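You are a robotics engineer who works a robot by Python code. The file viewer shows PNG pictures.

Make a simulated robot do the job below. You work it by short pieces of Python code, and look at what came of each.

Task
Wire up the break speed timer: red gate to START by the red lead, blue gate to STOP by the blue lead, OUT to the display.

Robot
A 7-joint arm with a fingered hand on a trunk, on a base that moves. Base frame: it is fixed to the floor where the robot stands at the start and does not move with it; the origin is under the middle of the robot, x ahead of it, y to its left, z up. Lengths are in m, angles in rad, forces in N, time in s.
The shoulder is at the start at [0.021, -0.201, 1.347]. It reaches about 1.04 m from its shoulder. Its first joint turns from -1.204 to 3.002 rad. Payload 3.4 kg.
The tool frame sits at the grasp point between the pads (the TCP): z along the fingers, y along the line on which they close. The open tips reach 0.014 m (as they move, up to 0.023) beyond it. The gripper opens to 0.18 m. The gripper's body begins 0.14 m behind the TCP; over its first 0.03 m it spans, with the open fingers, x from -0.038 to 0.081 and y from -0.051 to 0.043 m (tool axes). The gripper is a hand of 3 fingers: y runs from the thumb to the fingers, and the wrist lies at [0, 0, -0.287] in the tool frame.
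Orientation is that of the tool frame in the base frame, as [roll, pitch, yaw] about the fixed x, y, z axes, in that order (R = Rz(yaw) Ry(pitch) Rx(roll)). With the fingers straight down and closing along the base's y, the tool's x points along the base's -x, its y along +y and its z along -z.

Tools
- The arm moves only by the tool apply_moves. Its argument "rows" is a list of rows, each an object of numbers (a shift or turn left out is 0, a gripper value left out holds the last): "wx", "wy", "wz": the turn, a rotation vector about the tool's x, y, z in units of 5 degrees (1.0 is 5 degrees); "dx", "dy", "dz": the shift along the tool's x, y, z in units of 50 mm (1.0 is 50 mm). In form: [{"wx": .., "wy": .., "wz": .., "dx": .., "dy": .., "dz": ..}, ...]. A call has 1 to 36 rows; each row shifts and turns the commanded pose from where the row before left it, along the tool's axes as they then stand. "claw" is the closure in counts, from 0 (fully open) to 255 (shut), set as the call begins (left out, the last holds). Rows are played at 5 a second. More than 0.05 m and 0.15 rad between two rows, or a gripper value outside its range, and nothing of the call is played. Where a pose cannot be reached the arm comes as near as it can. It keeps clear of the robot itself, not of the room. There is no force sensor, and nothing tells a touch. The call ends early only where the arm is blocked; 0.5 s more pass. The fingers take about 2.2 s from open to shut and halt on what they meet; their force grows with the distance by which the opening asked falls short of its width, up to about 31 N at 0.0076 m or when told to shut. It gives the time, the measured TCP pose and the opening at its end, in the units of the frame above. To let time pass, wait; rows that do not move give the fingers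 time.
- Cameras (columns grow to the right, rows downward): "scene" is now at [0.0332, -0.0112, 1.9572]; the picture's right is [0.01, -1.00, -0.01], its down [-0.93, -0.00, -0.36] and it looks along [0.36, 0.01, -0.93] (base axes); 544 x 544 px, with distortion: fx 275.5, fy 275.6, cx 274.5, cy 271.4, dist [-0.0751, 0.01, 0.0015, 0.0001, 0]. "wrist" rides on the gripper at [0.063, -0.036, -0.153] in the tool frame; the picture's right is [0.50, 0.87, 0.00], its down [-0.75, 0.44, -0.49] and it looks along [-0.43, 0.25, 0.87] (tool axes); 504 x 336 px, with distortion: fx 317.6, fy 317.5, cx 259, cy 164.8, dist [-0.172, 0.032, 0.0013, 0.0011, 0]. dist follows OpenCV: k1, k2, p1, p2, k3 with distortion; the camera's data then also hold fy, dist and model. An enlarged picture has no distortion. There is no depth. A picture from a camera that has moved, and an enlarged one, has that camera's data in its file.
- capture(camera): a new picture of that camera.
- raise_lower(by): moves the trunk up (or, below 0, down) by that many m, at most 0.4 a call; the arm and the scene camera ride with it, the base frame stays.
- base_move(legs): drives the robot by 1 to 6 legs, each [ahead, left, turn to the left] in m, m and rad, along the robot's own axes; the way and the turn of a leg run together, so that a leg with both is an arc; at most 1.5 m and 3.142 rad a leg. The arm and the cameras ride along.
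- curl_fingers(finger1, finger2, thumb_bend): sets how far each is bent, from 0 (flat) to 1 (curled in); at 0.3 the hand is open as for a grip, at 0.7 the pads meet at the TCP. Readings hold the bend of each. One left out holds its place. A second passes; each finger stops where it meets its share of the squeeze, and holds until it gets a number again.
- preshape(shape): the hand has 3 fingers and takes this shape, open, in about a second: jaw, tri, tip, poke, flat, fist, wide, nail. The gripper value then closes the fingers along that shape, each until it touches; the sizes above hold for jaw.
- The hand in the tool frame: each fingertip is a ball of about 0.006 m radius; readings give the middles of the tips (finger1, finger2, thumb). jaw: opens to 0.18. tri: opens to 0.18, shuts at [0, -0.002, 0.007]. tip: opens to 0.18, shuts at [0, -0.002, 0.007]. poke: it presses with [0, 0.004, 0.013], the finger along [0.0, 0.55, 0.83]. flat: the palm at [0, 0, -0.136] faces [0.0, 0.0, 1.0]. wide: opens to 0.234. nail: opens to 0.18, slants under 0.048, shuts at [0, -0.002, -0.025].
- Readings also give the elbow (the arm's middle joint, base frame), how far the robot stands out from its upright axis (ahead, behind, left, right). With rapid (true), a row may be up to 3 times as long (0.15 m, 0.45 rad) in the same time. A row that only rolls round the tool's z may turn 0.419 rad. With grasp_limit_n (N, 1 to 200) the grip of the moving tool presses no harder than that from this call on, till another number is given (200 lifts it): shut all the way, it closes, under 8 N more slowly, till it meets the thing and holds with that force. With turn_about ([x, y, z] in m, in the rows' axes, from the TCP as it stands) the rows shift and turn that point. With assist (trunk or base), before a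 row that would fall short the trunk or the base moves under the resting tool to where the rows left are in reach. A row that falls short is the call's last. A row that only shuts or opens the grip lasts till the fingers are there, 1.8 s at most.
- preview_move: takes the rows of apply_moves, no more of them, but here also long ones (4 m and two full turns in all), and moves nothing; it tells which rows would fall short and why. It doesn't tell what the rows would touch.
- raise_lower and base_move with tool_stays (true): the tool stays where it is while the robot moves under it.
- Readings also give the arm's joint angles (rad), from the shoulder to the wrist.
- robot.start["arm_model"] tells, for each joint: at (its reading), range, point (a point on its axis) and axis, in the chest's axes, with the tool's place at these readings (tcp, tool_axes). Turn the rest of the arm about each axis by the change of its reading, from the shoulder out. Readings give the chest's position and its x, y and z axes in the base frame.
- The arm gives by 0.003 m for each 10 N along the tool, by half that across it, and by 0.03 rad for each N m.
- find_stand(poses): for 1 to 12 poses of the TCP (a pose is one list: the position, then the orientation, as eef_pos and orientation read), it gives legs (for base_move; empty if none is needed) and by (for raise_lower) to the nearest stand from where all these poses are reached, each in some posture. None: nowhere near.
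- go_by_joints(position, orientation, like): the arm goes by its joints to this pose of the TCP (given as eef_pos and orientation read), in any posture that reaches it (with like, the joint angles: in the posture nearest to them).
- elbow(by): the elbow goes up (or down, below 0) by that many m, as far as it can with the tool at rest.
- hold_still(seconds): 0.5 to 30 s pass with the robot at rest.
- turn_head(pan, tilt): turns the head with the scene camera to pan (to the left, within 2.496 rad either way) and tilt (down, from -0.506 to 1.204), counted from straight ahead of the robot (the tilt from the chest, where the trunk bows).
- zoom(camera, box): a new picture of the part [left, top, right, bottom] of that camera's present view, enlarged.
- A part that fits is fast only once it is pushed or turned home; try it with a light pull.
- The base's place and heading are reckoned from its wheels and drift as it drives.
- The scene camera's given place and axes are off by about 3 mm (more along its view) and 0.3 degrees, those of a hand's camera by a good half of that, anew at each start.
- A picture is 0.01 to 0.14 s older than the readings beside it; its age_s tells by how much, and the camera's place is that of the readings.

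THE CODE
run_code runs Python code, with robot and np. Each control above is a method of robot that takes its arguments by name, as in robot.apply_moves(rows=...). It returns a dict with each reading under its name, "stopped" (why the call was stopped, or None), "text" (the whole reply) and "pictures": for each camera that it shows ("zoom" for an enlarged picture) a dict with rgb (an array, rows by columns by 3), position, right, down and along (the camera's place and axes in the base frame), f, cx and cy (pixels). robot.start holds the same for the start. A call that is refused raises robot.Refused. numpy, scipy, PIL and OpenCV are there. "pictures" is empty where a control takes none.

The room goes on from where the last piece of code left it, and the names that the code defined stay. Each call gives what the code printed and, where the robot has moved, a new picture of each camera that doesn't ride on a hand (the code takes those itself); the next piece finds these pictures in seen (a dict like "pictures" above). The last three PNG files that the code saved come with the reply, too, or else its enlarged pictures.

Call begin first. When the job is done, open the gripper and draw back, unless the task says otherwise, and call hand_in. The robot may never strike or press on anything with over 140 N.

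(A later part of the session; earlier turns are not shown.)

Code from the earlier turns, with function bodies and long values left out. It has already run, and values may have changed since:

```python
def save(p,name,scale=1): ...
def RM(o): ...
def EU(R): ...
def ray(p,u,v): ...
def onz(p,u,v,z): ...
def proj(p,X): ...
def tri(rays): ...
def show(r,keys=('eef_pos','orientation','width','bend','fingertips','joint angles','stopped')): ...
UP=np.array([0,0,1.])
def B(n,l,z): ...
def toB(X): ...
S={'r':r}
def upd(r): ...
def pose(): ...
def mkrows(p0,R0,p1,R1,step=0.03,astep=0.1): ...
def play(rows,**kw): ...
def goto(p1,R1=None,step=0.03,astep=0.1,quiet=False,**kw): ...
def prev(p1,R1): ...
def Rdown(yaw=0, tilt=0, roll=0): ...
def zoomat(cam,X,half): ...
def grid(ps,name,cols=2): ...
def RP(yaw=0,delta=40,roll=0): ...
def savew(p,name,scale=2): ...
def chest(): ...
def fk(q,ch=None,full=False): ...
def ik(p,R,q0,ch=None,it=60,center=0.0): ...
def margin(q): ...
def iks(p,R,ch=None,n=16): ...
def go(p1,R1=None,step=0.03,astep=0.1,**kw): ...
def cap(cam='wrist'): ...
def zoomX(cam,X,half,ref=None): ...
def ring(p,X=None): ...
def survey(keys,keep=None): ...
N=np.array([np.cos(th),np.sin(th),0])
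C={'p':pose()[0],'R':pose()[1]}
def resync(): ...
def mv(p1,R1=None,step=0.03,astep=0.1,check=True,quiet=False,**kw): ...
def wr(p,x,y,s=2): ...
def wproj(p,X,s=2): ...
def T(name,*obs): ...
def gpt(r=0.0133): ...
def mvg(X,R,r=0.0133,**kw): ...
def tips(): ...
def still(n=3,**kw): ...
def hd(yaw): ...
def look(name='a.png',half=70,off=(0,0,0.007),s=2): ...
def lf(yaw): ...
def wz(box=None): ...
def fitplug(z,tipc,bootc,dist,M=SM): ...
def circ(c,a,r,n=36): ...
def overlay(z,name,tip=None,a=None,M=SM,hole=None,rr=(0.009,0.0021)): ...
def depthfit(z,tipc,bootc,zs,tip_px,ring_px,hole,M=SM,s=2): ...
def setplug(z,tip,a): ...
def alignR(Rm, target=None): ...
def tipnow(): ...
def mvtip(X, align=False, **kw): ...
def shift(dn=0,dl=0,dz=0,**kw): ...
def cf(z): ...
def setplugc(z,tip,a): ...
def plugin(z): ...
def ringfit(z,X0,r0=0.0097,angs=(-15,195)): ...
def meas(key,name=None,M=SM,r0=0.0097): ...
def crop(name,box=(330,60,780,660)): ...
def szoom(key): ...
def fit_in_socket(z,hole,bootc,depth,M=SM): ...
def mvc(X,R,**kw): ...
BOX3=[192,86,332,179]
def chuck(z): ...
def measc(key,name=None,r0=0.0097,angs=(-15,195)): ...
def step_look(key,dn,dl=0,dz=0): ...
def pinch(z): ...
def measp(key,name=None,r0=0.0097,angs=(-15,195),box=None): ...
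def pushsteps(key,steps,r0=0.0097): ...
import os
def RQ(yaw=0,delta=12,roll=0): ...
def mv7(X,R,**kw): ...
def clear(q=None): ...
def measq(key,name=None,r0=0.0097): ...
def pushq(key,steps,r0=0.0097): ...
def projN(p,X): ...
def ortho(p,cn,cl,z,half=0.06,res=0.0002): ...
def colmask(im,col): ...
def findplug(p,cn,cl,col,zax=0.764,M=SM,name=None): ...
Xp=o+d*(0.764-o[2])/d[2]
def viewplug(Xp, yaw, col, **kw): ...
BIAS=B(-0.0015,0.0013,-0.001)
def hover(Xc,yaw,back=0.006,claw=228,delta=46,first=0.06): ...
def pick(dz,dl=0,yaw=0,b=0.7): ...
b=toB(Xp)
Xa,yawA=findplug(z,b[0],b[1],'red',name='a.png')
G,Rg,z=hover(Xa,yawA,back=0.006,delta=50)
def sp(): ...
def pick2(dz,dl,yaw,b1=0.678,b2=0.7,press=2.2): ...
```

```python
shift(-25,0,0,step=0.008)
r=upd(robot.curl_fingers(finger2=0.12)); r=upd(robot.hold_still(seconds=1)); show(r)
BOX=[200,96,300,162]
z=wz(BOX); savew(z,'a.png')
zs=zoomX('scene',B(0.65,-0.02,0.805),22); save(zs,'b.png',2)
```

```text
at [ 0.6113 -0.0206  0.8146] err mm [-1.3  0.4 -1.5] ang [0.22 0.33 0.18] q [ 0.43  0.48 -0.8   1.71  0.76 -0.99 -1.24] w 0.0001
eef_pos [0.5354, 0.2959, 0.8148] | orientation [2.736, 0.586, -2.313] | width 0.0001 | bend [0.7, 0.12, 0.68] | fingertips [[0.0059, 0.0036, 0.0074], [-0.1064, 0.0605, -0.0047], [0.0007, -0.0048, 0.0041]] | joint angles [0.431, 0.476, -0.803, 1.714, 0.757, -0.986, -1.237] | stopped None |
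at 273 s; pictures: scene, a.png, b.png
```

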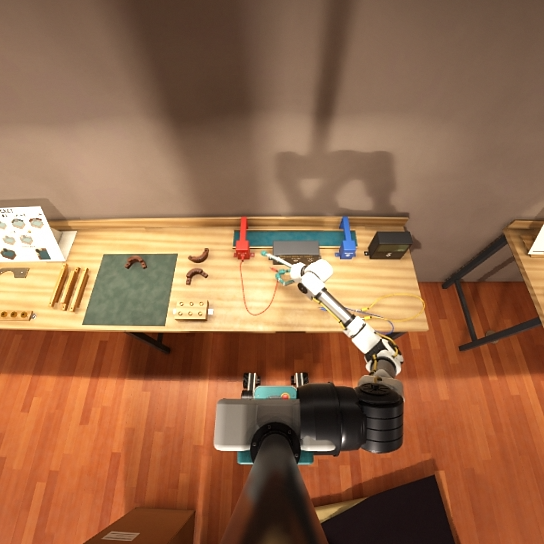

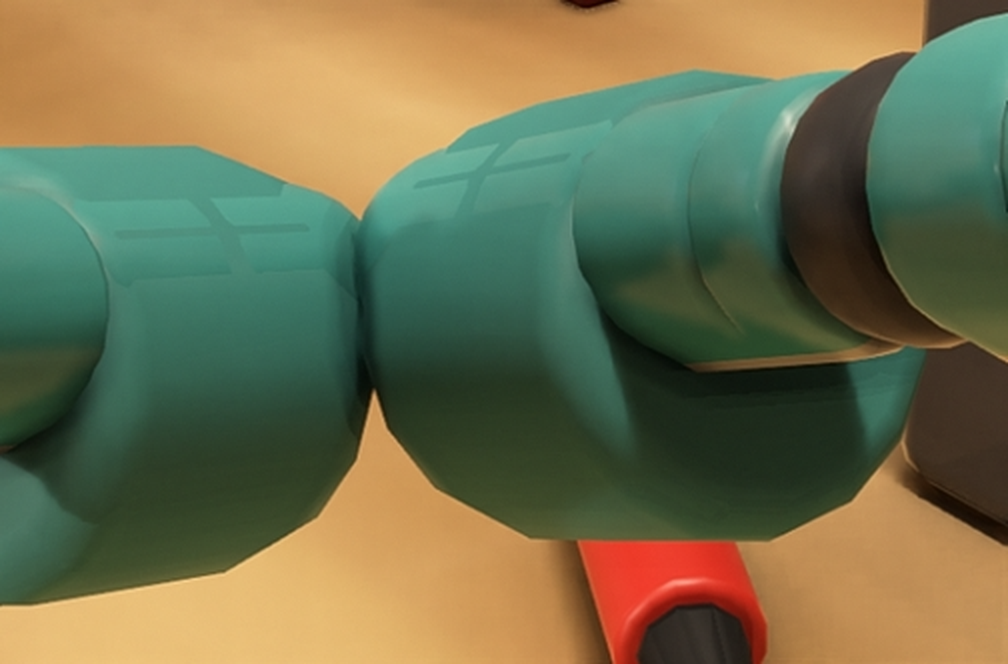

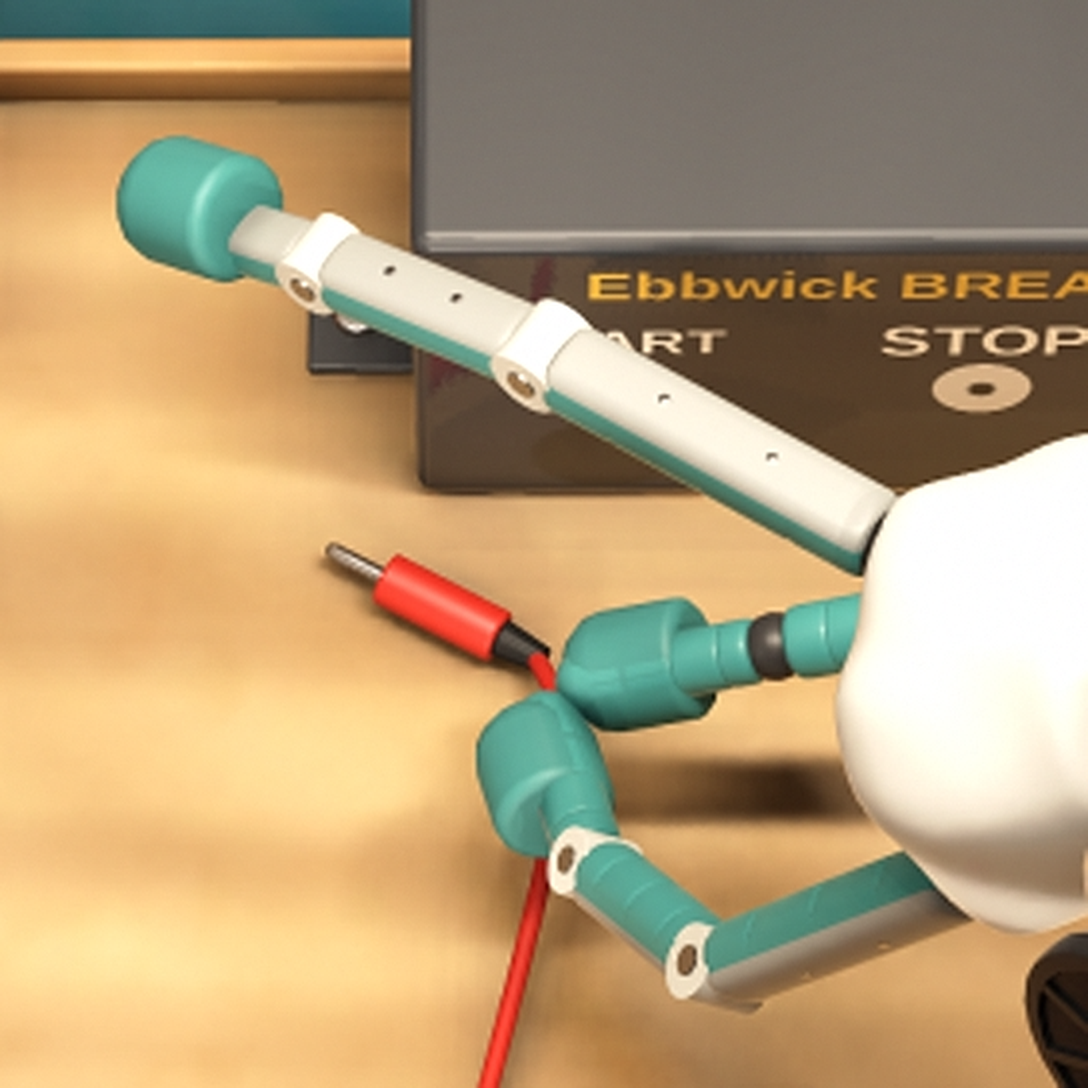

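```python
mv7(B(0.58,-0.01,0.87),RP(54,55))
r=still(10,claw=228)
mv7(B(0.635,0.04,0.885),RP(56,85))
upd(robot.hold_still(seconds=0.5))
savew(cap(),'b.png')
Xp=B(0.635,0.01,0.764); z=zoomX('wrist',Xp,100); b=toB(Xp)
Xa,yawA=findplug(z,b[0],b[1],'red',name='a.png')
```

```text
at [ 0.5776 -0.0131  0.8766] err mm [-0.1  0.1  0.9] ang [ 0.15  0.16 -0.14] q [ 0.47  0.51 -0.82  1.92  0.72 -1.22 -1.07] w 0.0001
at [0.6318 0.0404 0.8923] err mm [-2.8  0.9  0.3] ang [ 0.11  0.28 -0.15] q [ 0.94  0.11 -1.03  1.33  0.83 -1.69 -1.06] w 0.0196
centre [0.653  0.0061] yaw 59.5 len 0.0275 wid 0.0107
at 280 s; pictures: scene, b.png, a.png
```

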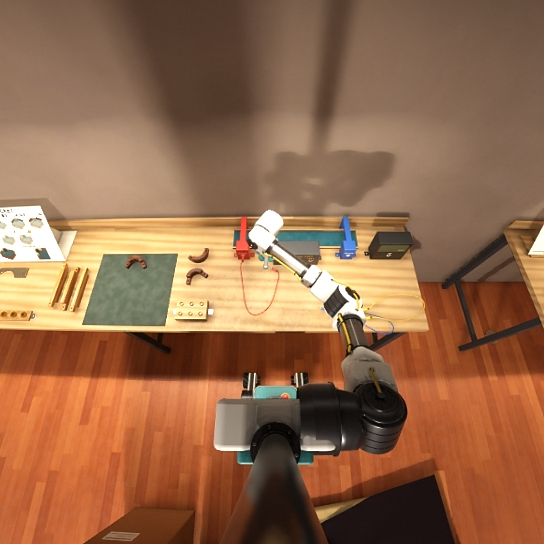

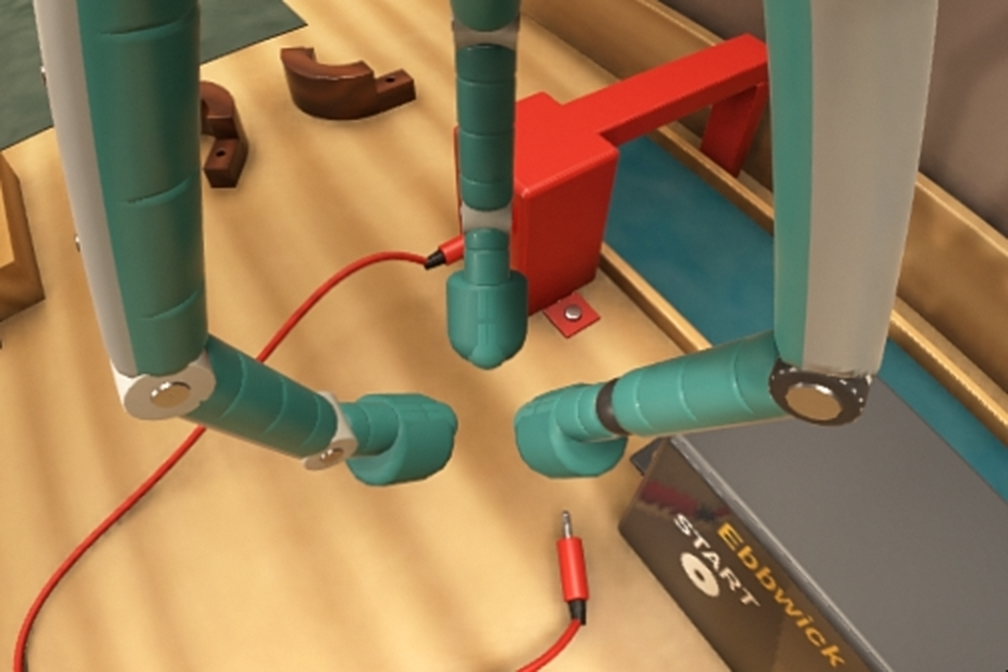

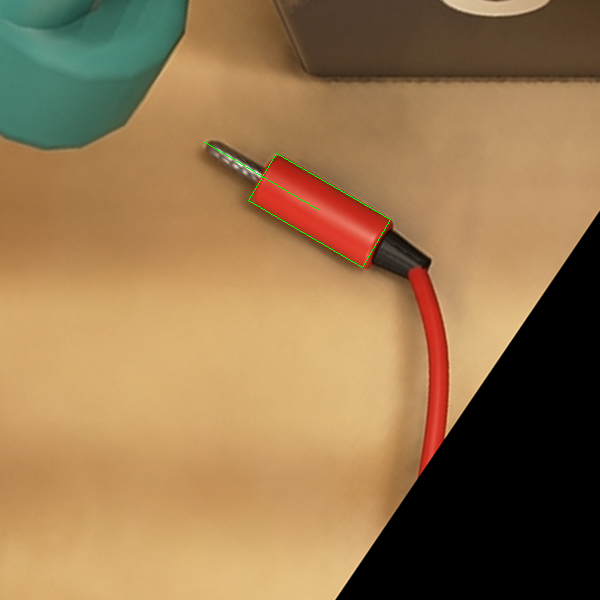

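```python
mv7(B(0.60,-0.01,0.88),RP(59.5,55))
mvg(B(0.63,-0.005,0.83),RP(59.5,48),step=0.02)
G,Rg,z=hover(Xa,yawA,back=0.006,delta=48,first=0.045)
```

```text
at [ 0.595  -0.013   0.8859] err mm [-2.9  0.5  0.2] ang [ 0.04  0.01 -0.11] q [ 0.54  0.49 -0.8   1.85  0.83 -1.25 -1.21] w 0.0196
at [ 0.6302 -0.0037  0.8404] err mm [0.  1.1 0.7] ang [-0.13  0.39  0.03] q [ 0.5   0.45 -0.78  1.67  0.88 -1.02 -1.38] w 0.0196
at [0.6507 0.0016 0.8205] err mm [-0.9  1.7 -2.2] ang [-0.13  0.39 -0.01] q [ 0.55  0.4  -0.8   1.54  0.91 -0.98 -1.44] w 0.0196
at [0.6501 0.0003 0.8001] err mm [-1.4  0.4  0.4] ang [-0.13  0.39 -0.01] q [ 0.53  0.39 -0.81  1.5   0.92 -0.94 -1.48] w 0.0196
at [ 0.6484 -0.0005  0.7874] err mm [-3.1 -0.3 -0.3] ang [-0.13  0.39 -0.01] q [ 0.53  0.39 -0.82  1.47  0.92 -0.92 -1.49] w 0.0196
[[ 0.6351  0.0046  0.7762]
 [ 0.6573  0.0132  0.7923]
 [ 0.6593 -0.0088  0.7757]]
at 286 s; pictures: scene, a.png
```

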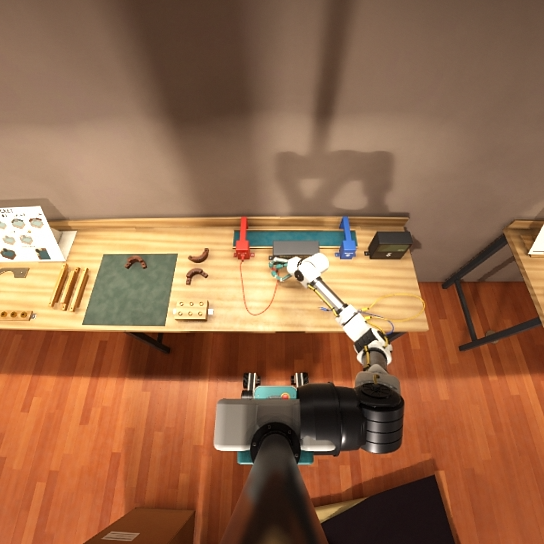

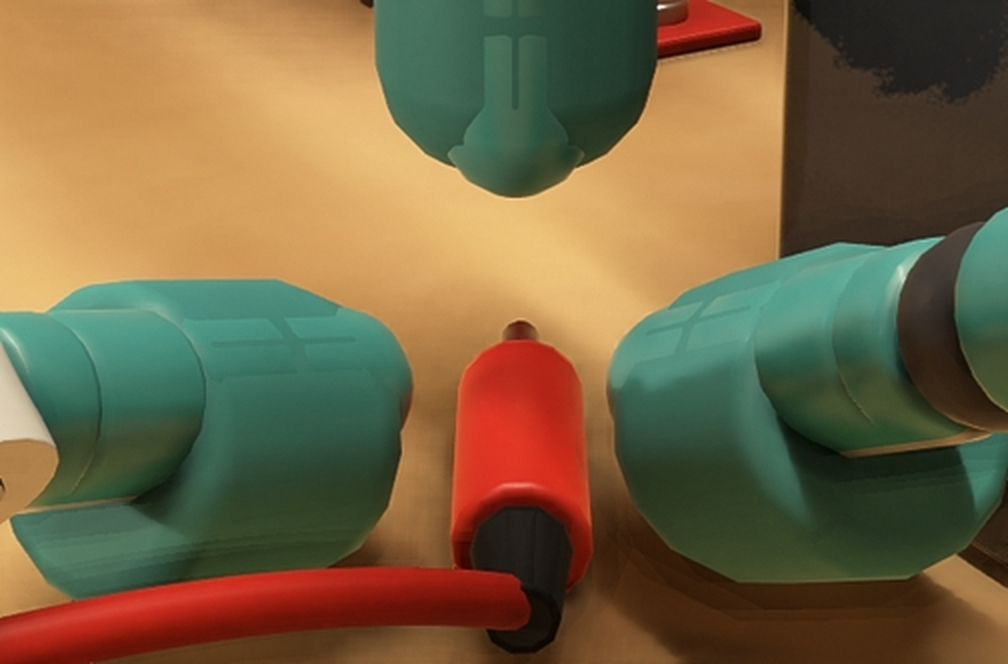

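```python
ims=[]
def snap(): 
    savew(wz(BOX3),'t.png'); ims.append(crop('t.png',(290,150,740,650))); os.remove('t.png'); print('  tips',tips()[[0,2],2],S['r']['fingertips'],sp(),S['r']['bend'],S['r']['width'])
mv(C['p']+lf(yawA)*-0.0009,C['R'],step=0.004,check=False,quiet=True)
shift(0,0,-9); snap()
still(5,claw=242); snap()
shift(0,0,6,step=0.003); upd(robot.hold_still(seconds=1)); snap()
grid(ims,'a.png',3)
```

```text
at [0.6514 0.0004 0.7784] err mm [-0.9  1.1 -0.3] ang [-0.21  0.23 -0.1 ] q [ 0.53  0.38 -0.82  1.44  0.92 -0.9  -1.51] w 0.0196
  tips [0.7675 0.767 ] [[0.0148, 0.0076, 0.0066], [-0.0139, 0.0072, 0.007], [0.0008, -0.0162, 0.0074]] 27.6 [0.66, 0.66, 0.65] 0.0196
  tips [0.7735 0.7713] [[0.0048, 0.0056, 0.006], [-0.0038, 0.0013, 0.0057], [0.0001, -0.0084, 0.0063]] 14.8 [0.7, 0.71, 0.68] 0.0084
at [0.6502 0.0009 0.7839] err mm [-2.2  1.5 -0.8] ang [-0.21  0.35 -0.07] q [ 0.53  0.38 -0.82  1.45  0.92 -0.91 -1.5 ] w 0.0108
  tips [0.7752 0.7752] [[0.0102, 0.0057, 0.0069], [-0.0093, 0.006, 0.0067], [-0.0001, -0.0109, 0.0073]] 19.5 [0.68, 0.68, 0.68] 0.0089
at 291 s; pictures: scene, a.png
```

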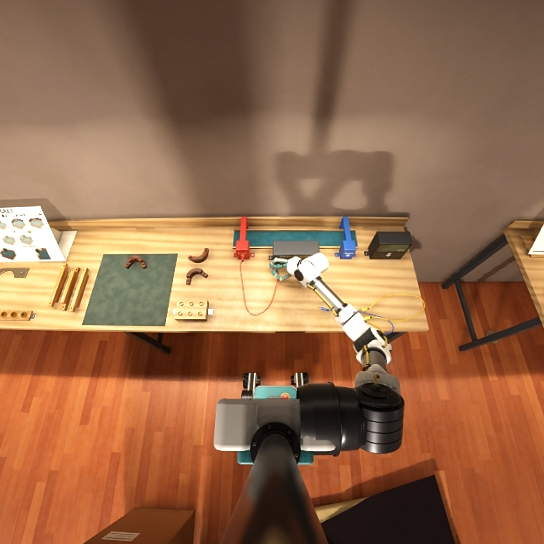

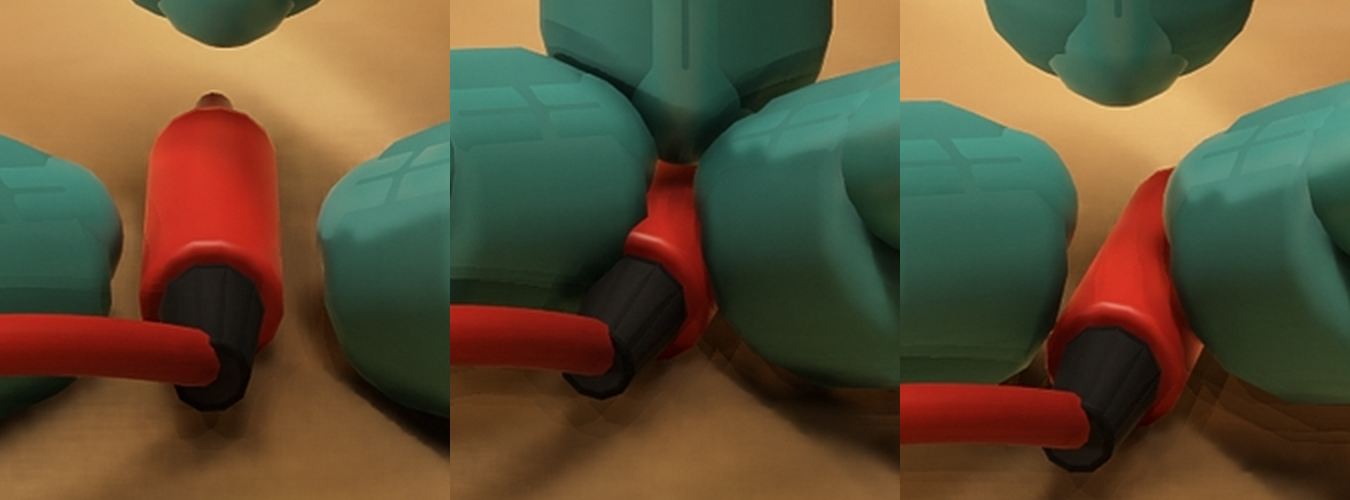

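```python
r=still(3,claw=225)
shift(-10,0,30,step=0.01)
def locate(Xp,yaw,col,h=0.121,**kw):
    mv7(Xp+hd(yaw)*0.035+UP*h-N*0.02*0,RP(yaw,85))
    upd(robot.hold_still(seconds=0.5))
    savew(cap(),'b.png')
    z=zoomX('wrist',Xp,100); b=toB(Xp)
    return findplug(z,b[0],b[1],col,name='a.png',**kw)
mv7(B(0.62,0.01,0.87),RP(55,60))
Xa,yawA=locate(Xa,55,'red')
```

```text
at [0.6408 0.0008 0.8136] err mm [-1.5  1.4 -1.1] ang [-0.23  0.41 -0.07] q [ 0.52  0.42 -0.81  1.57  0.89 -0.96 -1.43] w 0.0204
at [0.6153 0.0087 0.8758] err mm [-2.7  1.6 -0.3] ang [-0.03  0.16  0.03] q [ 0.6   0.38 -0.85  1.74  0.74 -1.32 -1.11] w 0.0204
at [0.6705 0.0361 0.8926] err mm [-2.2  1.8  0.6] ang [-0.01  0.28 -0.14] q [ 1.    0.04 -1.02  1.13  0.84 -1.63 -1.15] w 0.0204
centre [0.6561 0.0035] yaw 45.3 len 0.0272 wid 0.0105
at 297 s; pictures: scene, b.png, a.png
```

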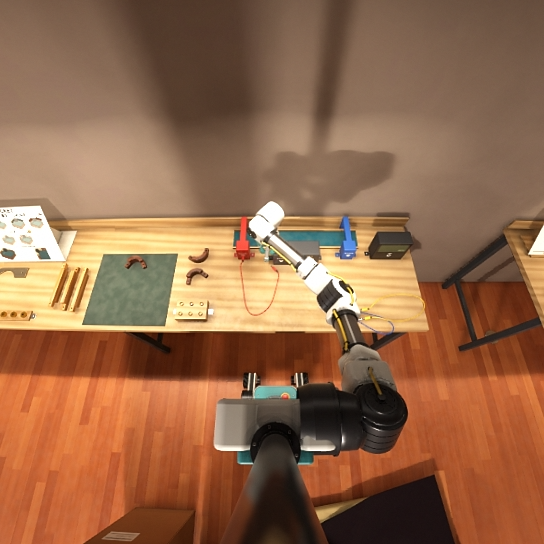

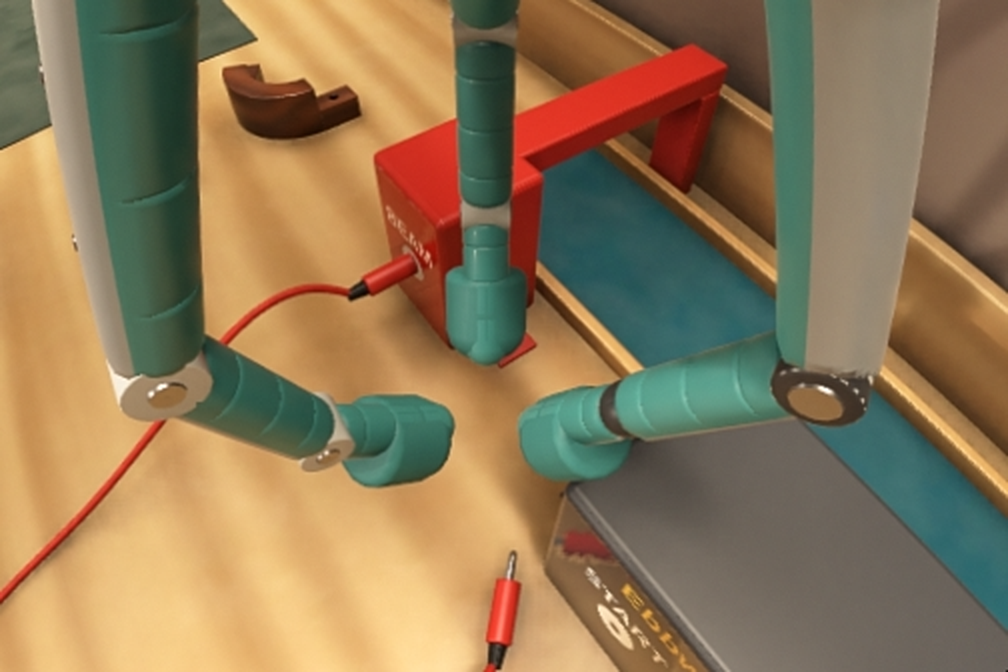

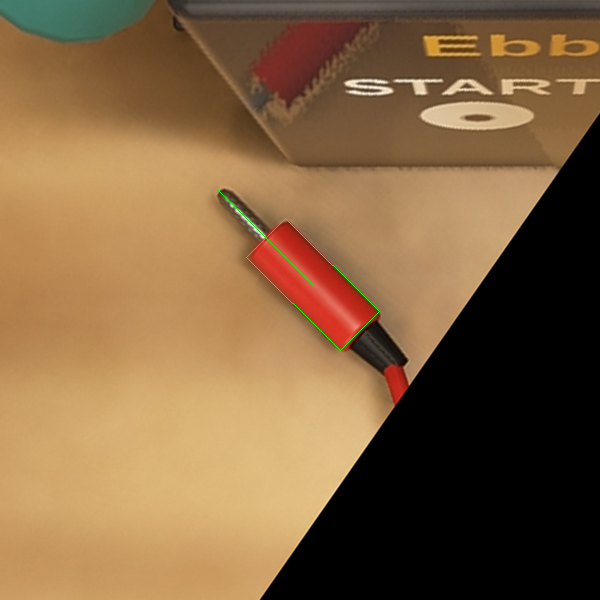

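```python
mv7(B(0.60,-0.01,0.885),RP(45.3,55))
r=upd(robot.curl_fingers(finger1=0.662,finger2=0.12,thumb_bend=0.662)); r=upd(robot.hold_still(seconds=1)); show(r)
def hover(Xc,yaw,back=0.006,delta=46,first=0.06):
    G=Xc-hd(yaw)*back; G[2]=0.767; R=RP(yaw,delta)
    mvg(G+UP*first-BIAS,R,step=0.02)
    mvg(G+UP*0.022-BIAS,R,step=0.012)
    mvg(G+UP*0.010-BIAS,R,step=0.006)
    upd(robot.hold_still(seconds=0.5))
    z=wz(BOX3); savew(z,'a.png'); print(tips())
    return G,R,z
mvg(B(0.625,-0.015,0.84),RP(45.3,48),step=0.02)
G,Rg,z=hover(Xa,yawA,back=0.006,delta=48,first=0.05)
```

```text
at [ 0.5954 -0.0111  0.8912] err mm [-1.7  1.7  0.5] ang [0.19 0.02 0.08] q [ 0.48  0.46 -0.82  1.92  0.6  -1.27 -0.91] w 0.0204
eef_pos [0.5165, 0.2955, 0.8911] | orientation [2.801, 0.518, -2.427] | width 0.012 | bend [0.66, 0.13, 0.66] | fingertips [[0.0139, 0.0083, 0.0069], [-0.1046, 0.0609, -0.0045], [0.0008, -0.0162, 0.0077]] | joint angles [0.478, 0.457, -0.815, 1.923, 0.599, -1.271, -0.908] | stopped None | 
at [ 0.6234 -0.0144  0.8496] err mm [-1.8  0.4 -0.1] ang [-0.08  0.11  0.24] q [ 0.41  0.45 -0.79  1.79  0.59 -1.02 -1.02] w 0.0119
at [ 0.6507 -0.001   0.8278] err mm [-2.8  0.8  0.1] ang [-0.08  0.11  0.26] q [ 0.46  0.39 -0.81  1.64  0.6  -0.96 -1.07] w 0.0119
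at [ 0.6511 -0.0009  0.7993] err mm [-2.5  1.  -0.4] ang [-0.07 -0.    0.26] q [ 0.45  0.37 -0.83  1.57  0.6  -0.9  -1.09] w 0.0119
at [ 0.6506 -0.0009  0.7869] err mm [-3.   0.9 -0.8] ang [-0.07 -0.    0.26] q [ 0.44  0.36 -0.83  1.54  0.6  -0.87 -1.11] w 0.0119
[[ 0.6396  0.008   0.7762]
 [ 0.7111  0.0614  0.8709]
 [ 0.6593 -0.0116  0.775 ]]
at 305 s; pictures: scene, a.png
```

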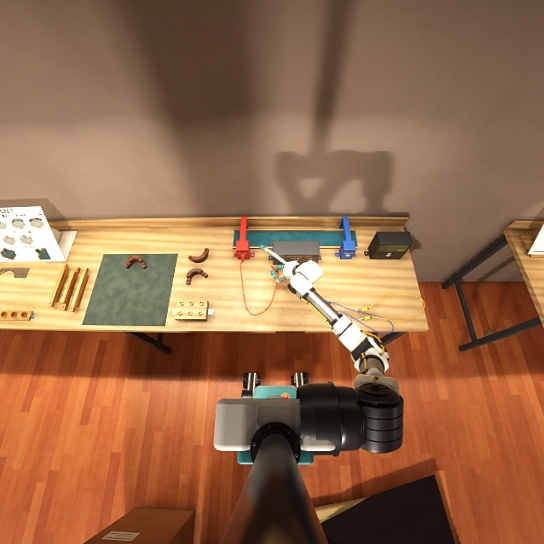

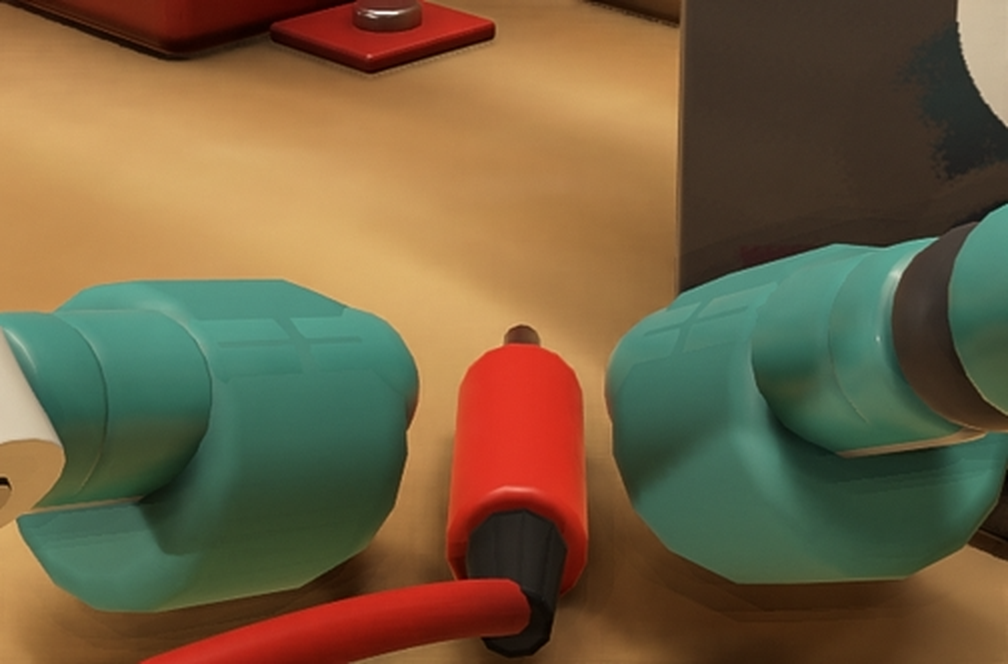

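```python
def ftop(z):
    im=np.asarray(z['rgb']).astype(np.float32)[::-1,::-1]
    t=np.clip((im[...,1]-im[...,0]+5)/30,0,1)
    out=[]
    for c0,c1 in ((70,130),(370,410)):
        out.append(175-t[105:175,c0:c1].sum(0).mean())
    return np.array(out)*0.156   # mm
def touchdown(dz0=-7.0,stepz=-0.5,nmax=8):
    f0=ftop(wz(BOX3))
    shift(0,0,dz0,quiet=True)
    for i in range(nmax):
        d=ftop(wz(BOX3))-f0; print(round(C['p'][2],4),tips()[[0,2],2],d.round(2))
        if np.abs(d).max()>0.1: break
        shift(0,0,stepz,quiet=True)
    return d
mv(C['p']+lf(yawA)*-0.0005,C['R'],step=0.004,check=False,quiet=True)
d=touchdown()
ims=[]; snap(); grid(ims,'a.png',1)
```

```text
0.7807 [0.7712 0.77  ] [ 0.   -0.04]
0.7802 [0.7679 0.7667] [ 0.   -0.03]
0.7797 [0.768  0.7668] [ 0.   -0.03]
0.7792 [0.7685 0.7685] [ 0.01 -0.02]
0.7787 [0.7685 0.7685] [ 0.01 -0.04]
0.7782 [0.768  0.7676] [-0.2  -0.59]
  tips [0.768  0.7676] [[0.0134, 0.0086, 0.0068], [-0.1046, 0.0609, -0.0045], [0.0002, -0.0149, 0.0071]] 27.0 [0.66, 0.13, 0.66] 0.0113
at 310 s; pictures: scene, a.png
```

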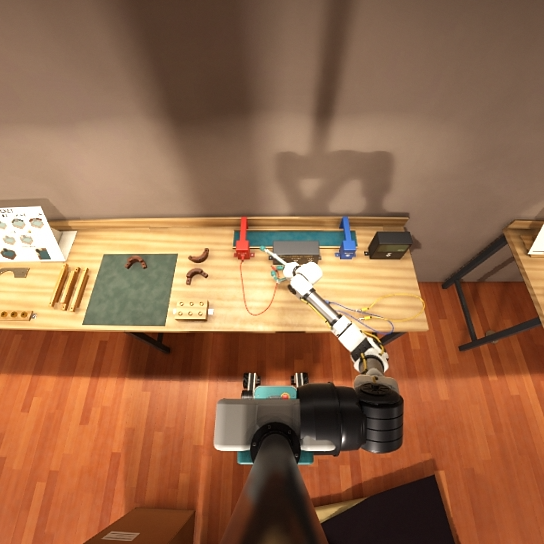

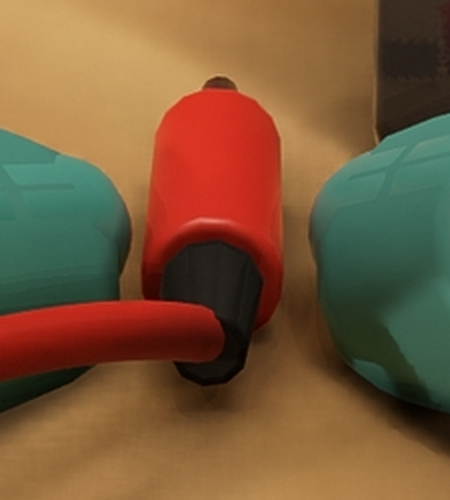

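```python
f0=ftop(z)
for i in range(5):
    shift(0,0,0.5,quiet=True); d=ftop(wz(BOX3))-f0; print(d.round(2))
    if np.abs(d).max()<0.15: break
ims=[]; snap()
upd(robot.curl_fingers(finger1=0.694,thumb_bend=0.694)); upd(robot.hold_still(seconds=0.5)); snap()
shift(0,0,6,step=0.003); upd(robot.hold_still(seconds=2)); snap()
grid(ims,'a.png',3)
```

```text
[-0.22  0.18]
[-0.19 -1.08]
[0.46 0.87]
[0.46 0.58]
[0.46 0.86]
  tips [0.7681 0.7684] [[0.014, 0.0075, 0.008], [-0.1046, 0.0609, -0.0045], [-0.0001, -0.0169, 0.0077]] 28.2 [0.66, 0.13, 0.66] 0.0129
  tips [0.7675 0.7722] [[0.0137, 0.0072, 0.0092], [-0.1046, 0.0609, -0.0045], [-0.0002, -0.009, 0.0065]] 21.5 [0.66, 0.12, 0.69] 0.0064
at [ 0.6528 -0.0017  0.7859] err mm [-1.1  0.5 -0.8] ang [-0.13  0.1   0.17] q [ 0.45  0.36 -0.83  1.54  0.6  -0.86 -1.11] w 0.0017
  tips [0.7703 0.7777] [[0.0151, 0.0003, 0.0093], [-0.1046, 0.0609, -0.0045], [-0.0007, -0.0082, 0.0079]] 18.0 [0.67, 0.12, 0.69] 0.0017
at 319 s; pictures: scene, a.png
```

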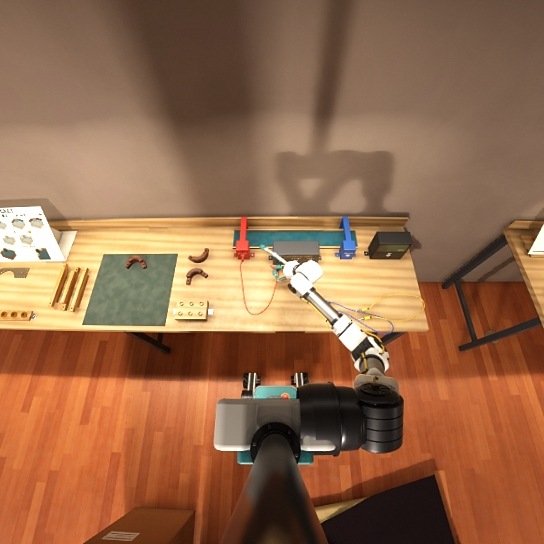

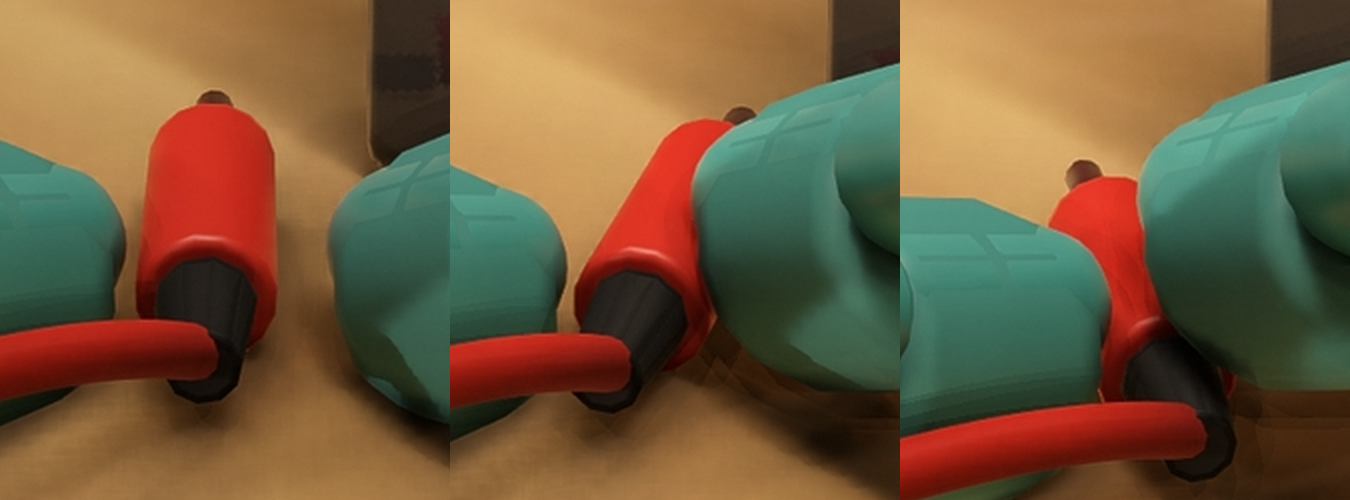

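```python
shift(0,0,-4,step=0.003)
upd(robot.curl_fingers(finger1=0.65,thumb_bend=0.65))
shift(-10,0,35,step=0.01)
mv7(B(0.62,0.0,0.88),RP(45,60))
Xa,yawA=locate(Xa,45,'red',h=0.13)
upd(robot.curl_fingers(finger1=0.662,thumb_bend=0.662))
def fedge(z):
    im=np.asarray(z['rgb']).astype(np.float32)[::-1,::-1]
    t=((im[...,1]-im[...,0])>8)
    out=[]
    l=t[130:230,:256]; r=t[130:230,256:]
    xl=np.array([np.max(np.nonzero(row)[0]) if row.any() else 0 for row in l]); xr=np.array([np.min(np.nonzero(row)[0])+256 if row.any() else 503 for row in r])
    return xl.max(),130+np.mean(np.nonzero(xl>=xl.max()-1)[0]).round(),xr.min(),130+np.mean(np.nonzero(xr<=xr.min()+1)[0]).round()
print(fedge(wz(BOX3)))
for b in (0.668,0.674,0.680,0.686,0.692):
    upd(robot.curl_fingers(finger1=b)); a1=fedge(wz(BOX3)); upd(robot.curl_fingers(thumb_bend=b)); print(b,a1,fedge(wz(BOX3)),sp())
upd(robot.curl_fingers(finger1=0.662,thumb_bend=0.662)); print(fedge(wz(BOX3)))
```

```text
at [ 0.6524 -0.001   0.7842] err mm [-1.5  1.3  1.5] ang [-0.13  0.1   0.17] q [ 0.45  0.36 -0.83  1.53  0.6  -0.86 -1.11] w 0.0021
at [ 0.6429 -0.0031  0.8179] err mm [-1.  -0.9  0.2] ang [-0.14  0.22  0.17] q [ 0.44  0.4  -0.82  1.65  0.58 -0.94 -1.06] w 0.0155
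at [ 0.6176 -0.0036  0.8853] err mm [ 0.1 -1.2 -0.8] ang [ 0.14 -0.04 -0.06] q [ 0.57  0.38 -0.84  1.8   0.62 -1.36 -0.92] w 0.0156
at [0.6817 0.0279 0.8996] err mm [ 1.3  0.1 -1.4] ang [-0.06  0.19  0.06] q [ 1.    0.03 -0.98  1.11  0.79 -1.65 -1.  ] w 0.0156
centre [0.6582 0.0025] yaw 59.8 len 0.0272 wid 0.0106
(np.int64(210), np.float64(192.0), np.int64(301), np.float64(192.0))
0.668 (np.int64(210), np.float64(192.0), np.int64(301), np.float64(192.0)) (np.int64(210), np.float64(192.0), np.int64(301), np.float64(192.0)) 25.6
0.674 (np.int64(222), np.float64(186.0), np.int64(301), np.float64(192.0)) (np.int64(222), np.float64(186.0), np.int64(290), np.float64(188.0)) 22.4
0.68 (np.int64(234), np.float64(180.0), np.int64(290), np.float64(188.0)) (np.int64(234), np.float64(179.0), np.int64(280), np.float64(181.0)) 19.0
0.686 (np.int64(234), np.float64(180.0), np.int64(280), np.float64(181.0)) (np.int64(234), np.float64(180.0), np.int64(280), np.float64(181.0)) 19.0
0.692 (np.int64(246), np.float64(173.0), np.int64(280), np.float64(180.0)) (np.int64(246), np.float64(172.0), np.int64(263), np.float64(170.0)) 14.4
(np.int64(209), np.float64(194.0), np.int64(302), np.float64(193.0))
at 337 s; pictures: scene, b.png, a.png
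```

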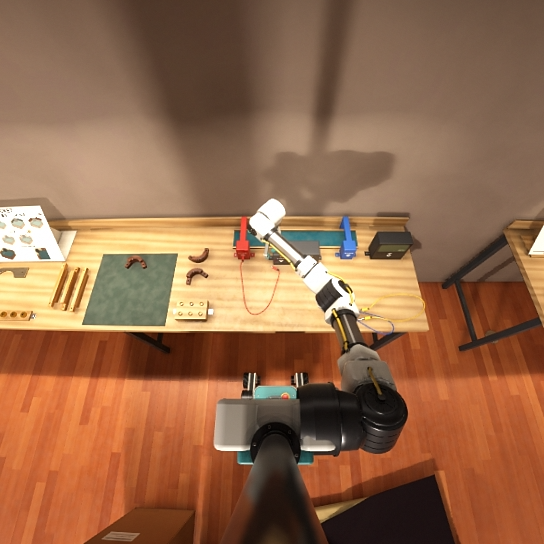

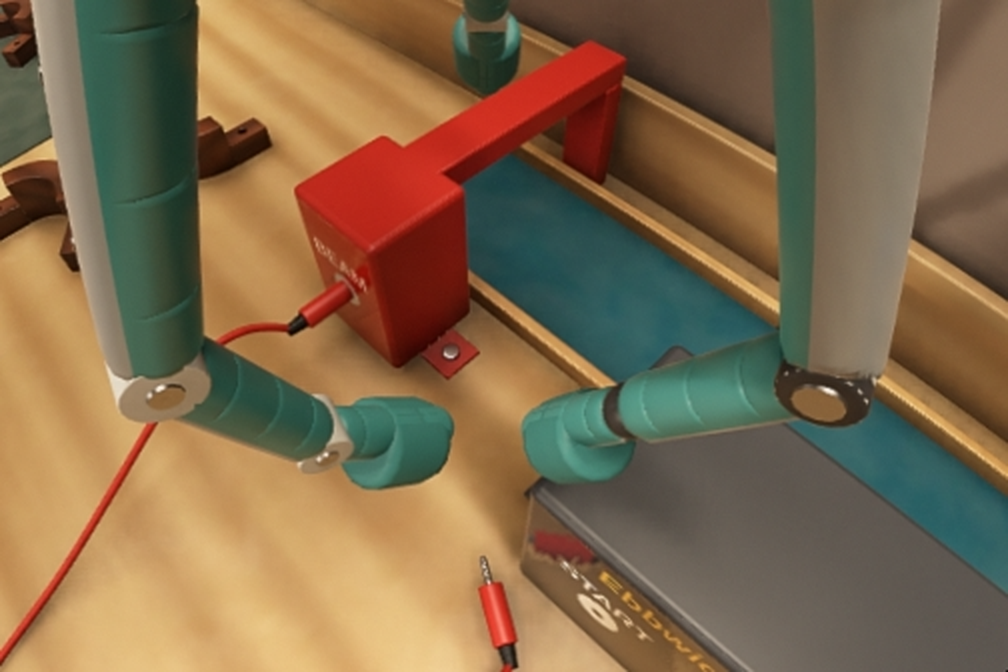

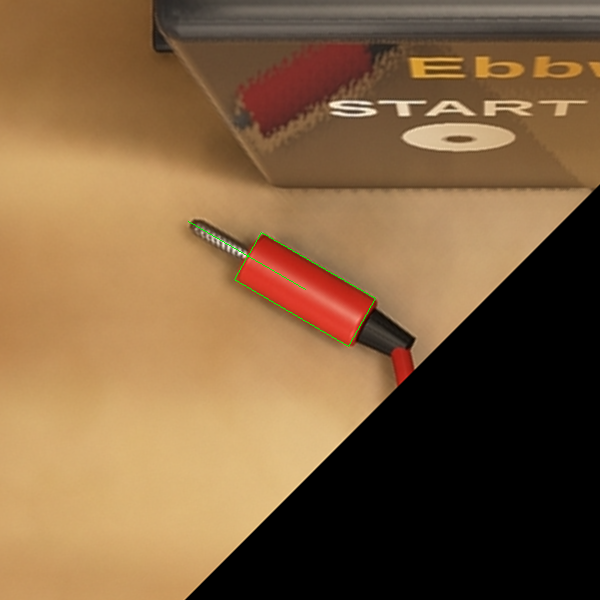

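```python
upd(robot.hold_still(seconds=0.5)); show(S['r']); print(toB(pose()[0]-C['p'])*1000)
mv7(B(0.61,-0.01,0.89),RP(55,55))
mvg(B(0.63,-0.01,0.84),RP(56,48),step=0.02)
yawH=56.5
G,Rg,z=hover(Xa,yawH,back=0.006,delta=48,first=0.05)
```

```text
eef_pos [0.5712, 0.3735, 0.8995] | orientation [3.097, 0.073, -2.342] | width 0.0115 | bend [0.66, 0.12, 0.66] | fingertips [[0.0132, 0.0083, 0.0075], [-0.1046, 0.0609, -0.0045], [0.0, -0.0155, 0.008]] | joint angles [1.002, 0.033, -0.979, 1.108, 0.792, -1.649, -1.004] | stopped None | 
[ 1.5355 -0.0647 -1.4734]
at [ 0.6086 -0.0122  0.896 ] err mm [0.9 1.1 0.3] ang [-0.18  0.17  0.06] q [ 0.54  0.46 -0.78  1.85  0.77 -1.27 -1.14] w 0.0115
at [ 0.6274 -0.0078  0.8502] err mm [-2.8  2.   0.5] ang [ 0.06  0.21 -0.07] q [ 0.48  0.45 -0.77  1.72  0.82 -1.03 -1.29] w 0.0115
at [ 0.6546 -0.0015  0.8288] err mm [-1.9  2.1  1.1] ang [0.2  0.37 0.13] q [ 0.52  0.39 -0.77  1.57  0.85 -0.99 -1.38] w 0.0115
at [ 0.6568 -0.0023  0.8001] err mm [0.3 1.3 0.4] ang [ 0.08  0.28 -0.08] q [ 0.51  0.38 -0.79  1.5   0.86 -0.94 -1.43] w 0.0115
at [ 0.6574 -0.0025  0.7884] err mm [0.9 1.1 0.7] ang [ 0.19  0.25 -0.01] q [ 0.51  0.37 -0.79  1.47  0.86 -0.91 -1.44] w 0.0115
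[[ 0.6456  0.0047  0.7777]
 [ 0.7054  0.07    0.8723]
 [ 0.6683 -0.0103  0.7769]]
at 344 s; pictures: scene, a.png
```

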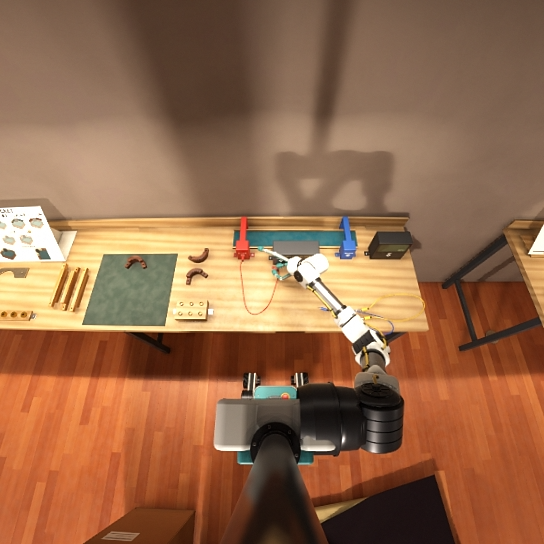

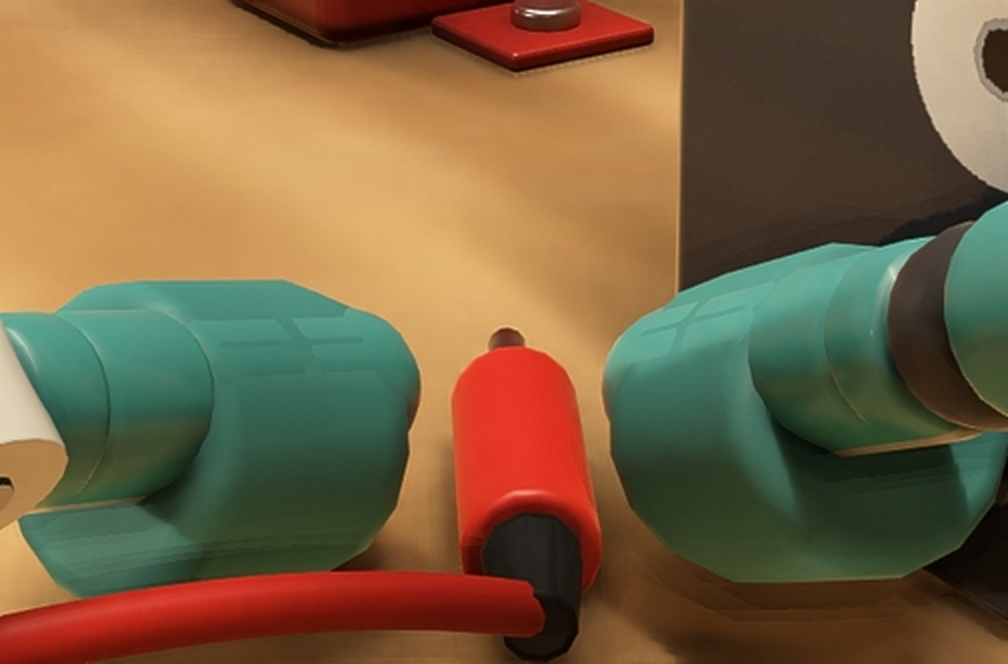

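```python
def curl(**kw): return upd(robot.curl_fingers(**kw))
mv(C['p']+lf(yawH)*-0.001,C['R'],step=0.004,check=False,quiet=True)
ims=[]
shift(0,0,-8.3); snap()
curl(finger1=0.672); curl(thumb_bend=0.672); snap()
shift(0,0,-1.0); snap()
curl(finger1=0.682); snap(); curl(thumb_bend=0.682); snap()
shift(0,0,6,step=0.003); upd(robot.hold_still(seconds=1)); snap()
grid(ims,'a.png',3)
```

```text
at [ 0.6557 -0.002   0.7789] err mm [-1.6  2.1 -0.5] ang [ 0.08  0.28 -0.02] q [ 0.51  0.36 -0.8   1.44  0.87 -0.9  -1.46] w 0.0115
  tips [0.7685 0.7677] [[0.0132, 0.0083, 0.0075], [-0.1046, 0.0609, -0.0045], [0.0, -0.0155, 0.008]] 27.2 [0.66, 0.12, 0.66] 0.0115
  tips [0.7692 0.7693] [[0.0116, 0.0066, 0.0069], [-0.1046, 0.0609, -0.0045], [-0.0005, -0.0128, 0.0073]] 22.9 [0.67, 0.12, 0.67] 0.0081
at [ 0.6565 -0.0031  0.778 ] err mm [-0.8  1.1 -0.4] ang [ 0.08  0.28 -0.02] q [ 0.51  0.36 -0.8   1.44  0.87 -0.89 -1.46] w 0.0081
  tips [0.7684 0.7685] [[0.0116, 0.0066, 0.0069], [-0.1046, 0.0609, -0.0045], [-0.0005, -0.0128, 0.0073]] 22.9 [0.67, 0.12, 0.67] 0.0081
  tips [0.769  0.7674] [[0.009, 0.005, 0.0074], [-0.1046, 0.0609, -0.0045], [-0.0007, -0.0146, 0.0082]] 21.9 [0.68, 0.12, 0.67] 0.0058
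  tips [0.7723 0.7679] [[0.0041, 0.0006, 0.0066], [-0.1046, 0.0609, -0.0045], [0.0, -0.0173, 0.0076]] 18.4 [0.71, 0.12, 0.66] 0.0033
at [ 0.6562 -0.004   0.7848] err mm [-1.1  0.2  0.4] ang [ 0.08  0.28 -0.02] q [ 0.51  0.37 -0.8   1.46  0.87 -0.9  -1.45] w 0.0038
  tips [0.7757 0.7763] [[0.0098, 0.0053, 0.0073], [-0.1046, 0.0609, -0.0045], [-0.0008, -0.0108, 0.0074]] 19.3 [0.68, 0.12, 0.68] 0.0044
at 352 s; pictures: scene, a.png
```

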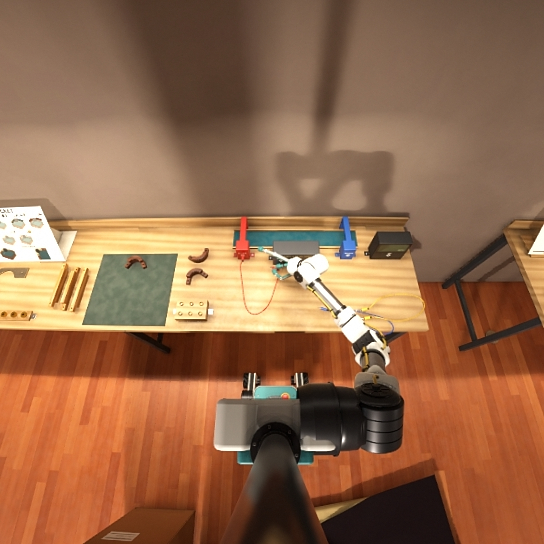

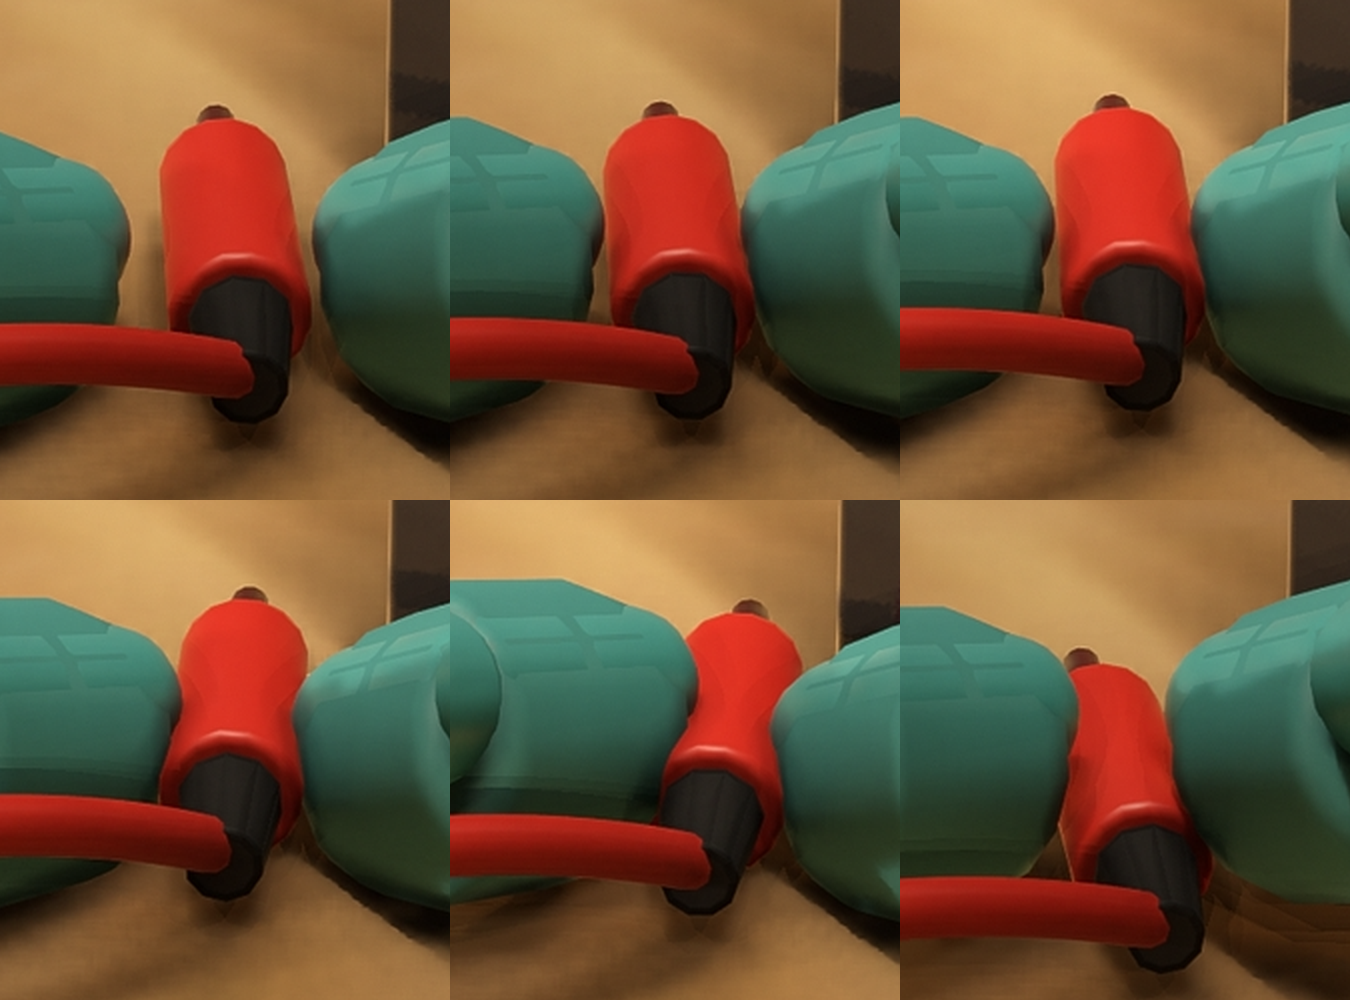

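```python
shift(0,0,3)
curl(finger1=0.655,thumb_bend=0.655); upd(robot.hold_still(seconds=0.5))
z=wz(BOX3); savew(z,'b.png')
b=toB(Xa); Xb,yawb=findplug(z,b[0],b[1],'red',name='a.png')
print(tips(),toB(C['p']))
```

```text
at [ 0.6567 -0.004   0.7861] err mm [-0.7  0.2 -1.3] ang [ 0.08  0.28 -0.02] q [ 0.51  0.37 -0.79  1.46  0.87 -0.91 -1.44] w 0.0044
centre [0.6648 0.0137] yaw 63.4 len 0.0318 wid 0.0112
[[ 0.6428  0.0022  0.7748]
 [ 0.7044  0.0687  0.8706]
 [ 0.6683 -0.0139  0.7752]] [ 0.6573 -0.0042  0.7874]
at 354 s; pictures: scene, b.png, a.png
```

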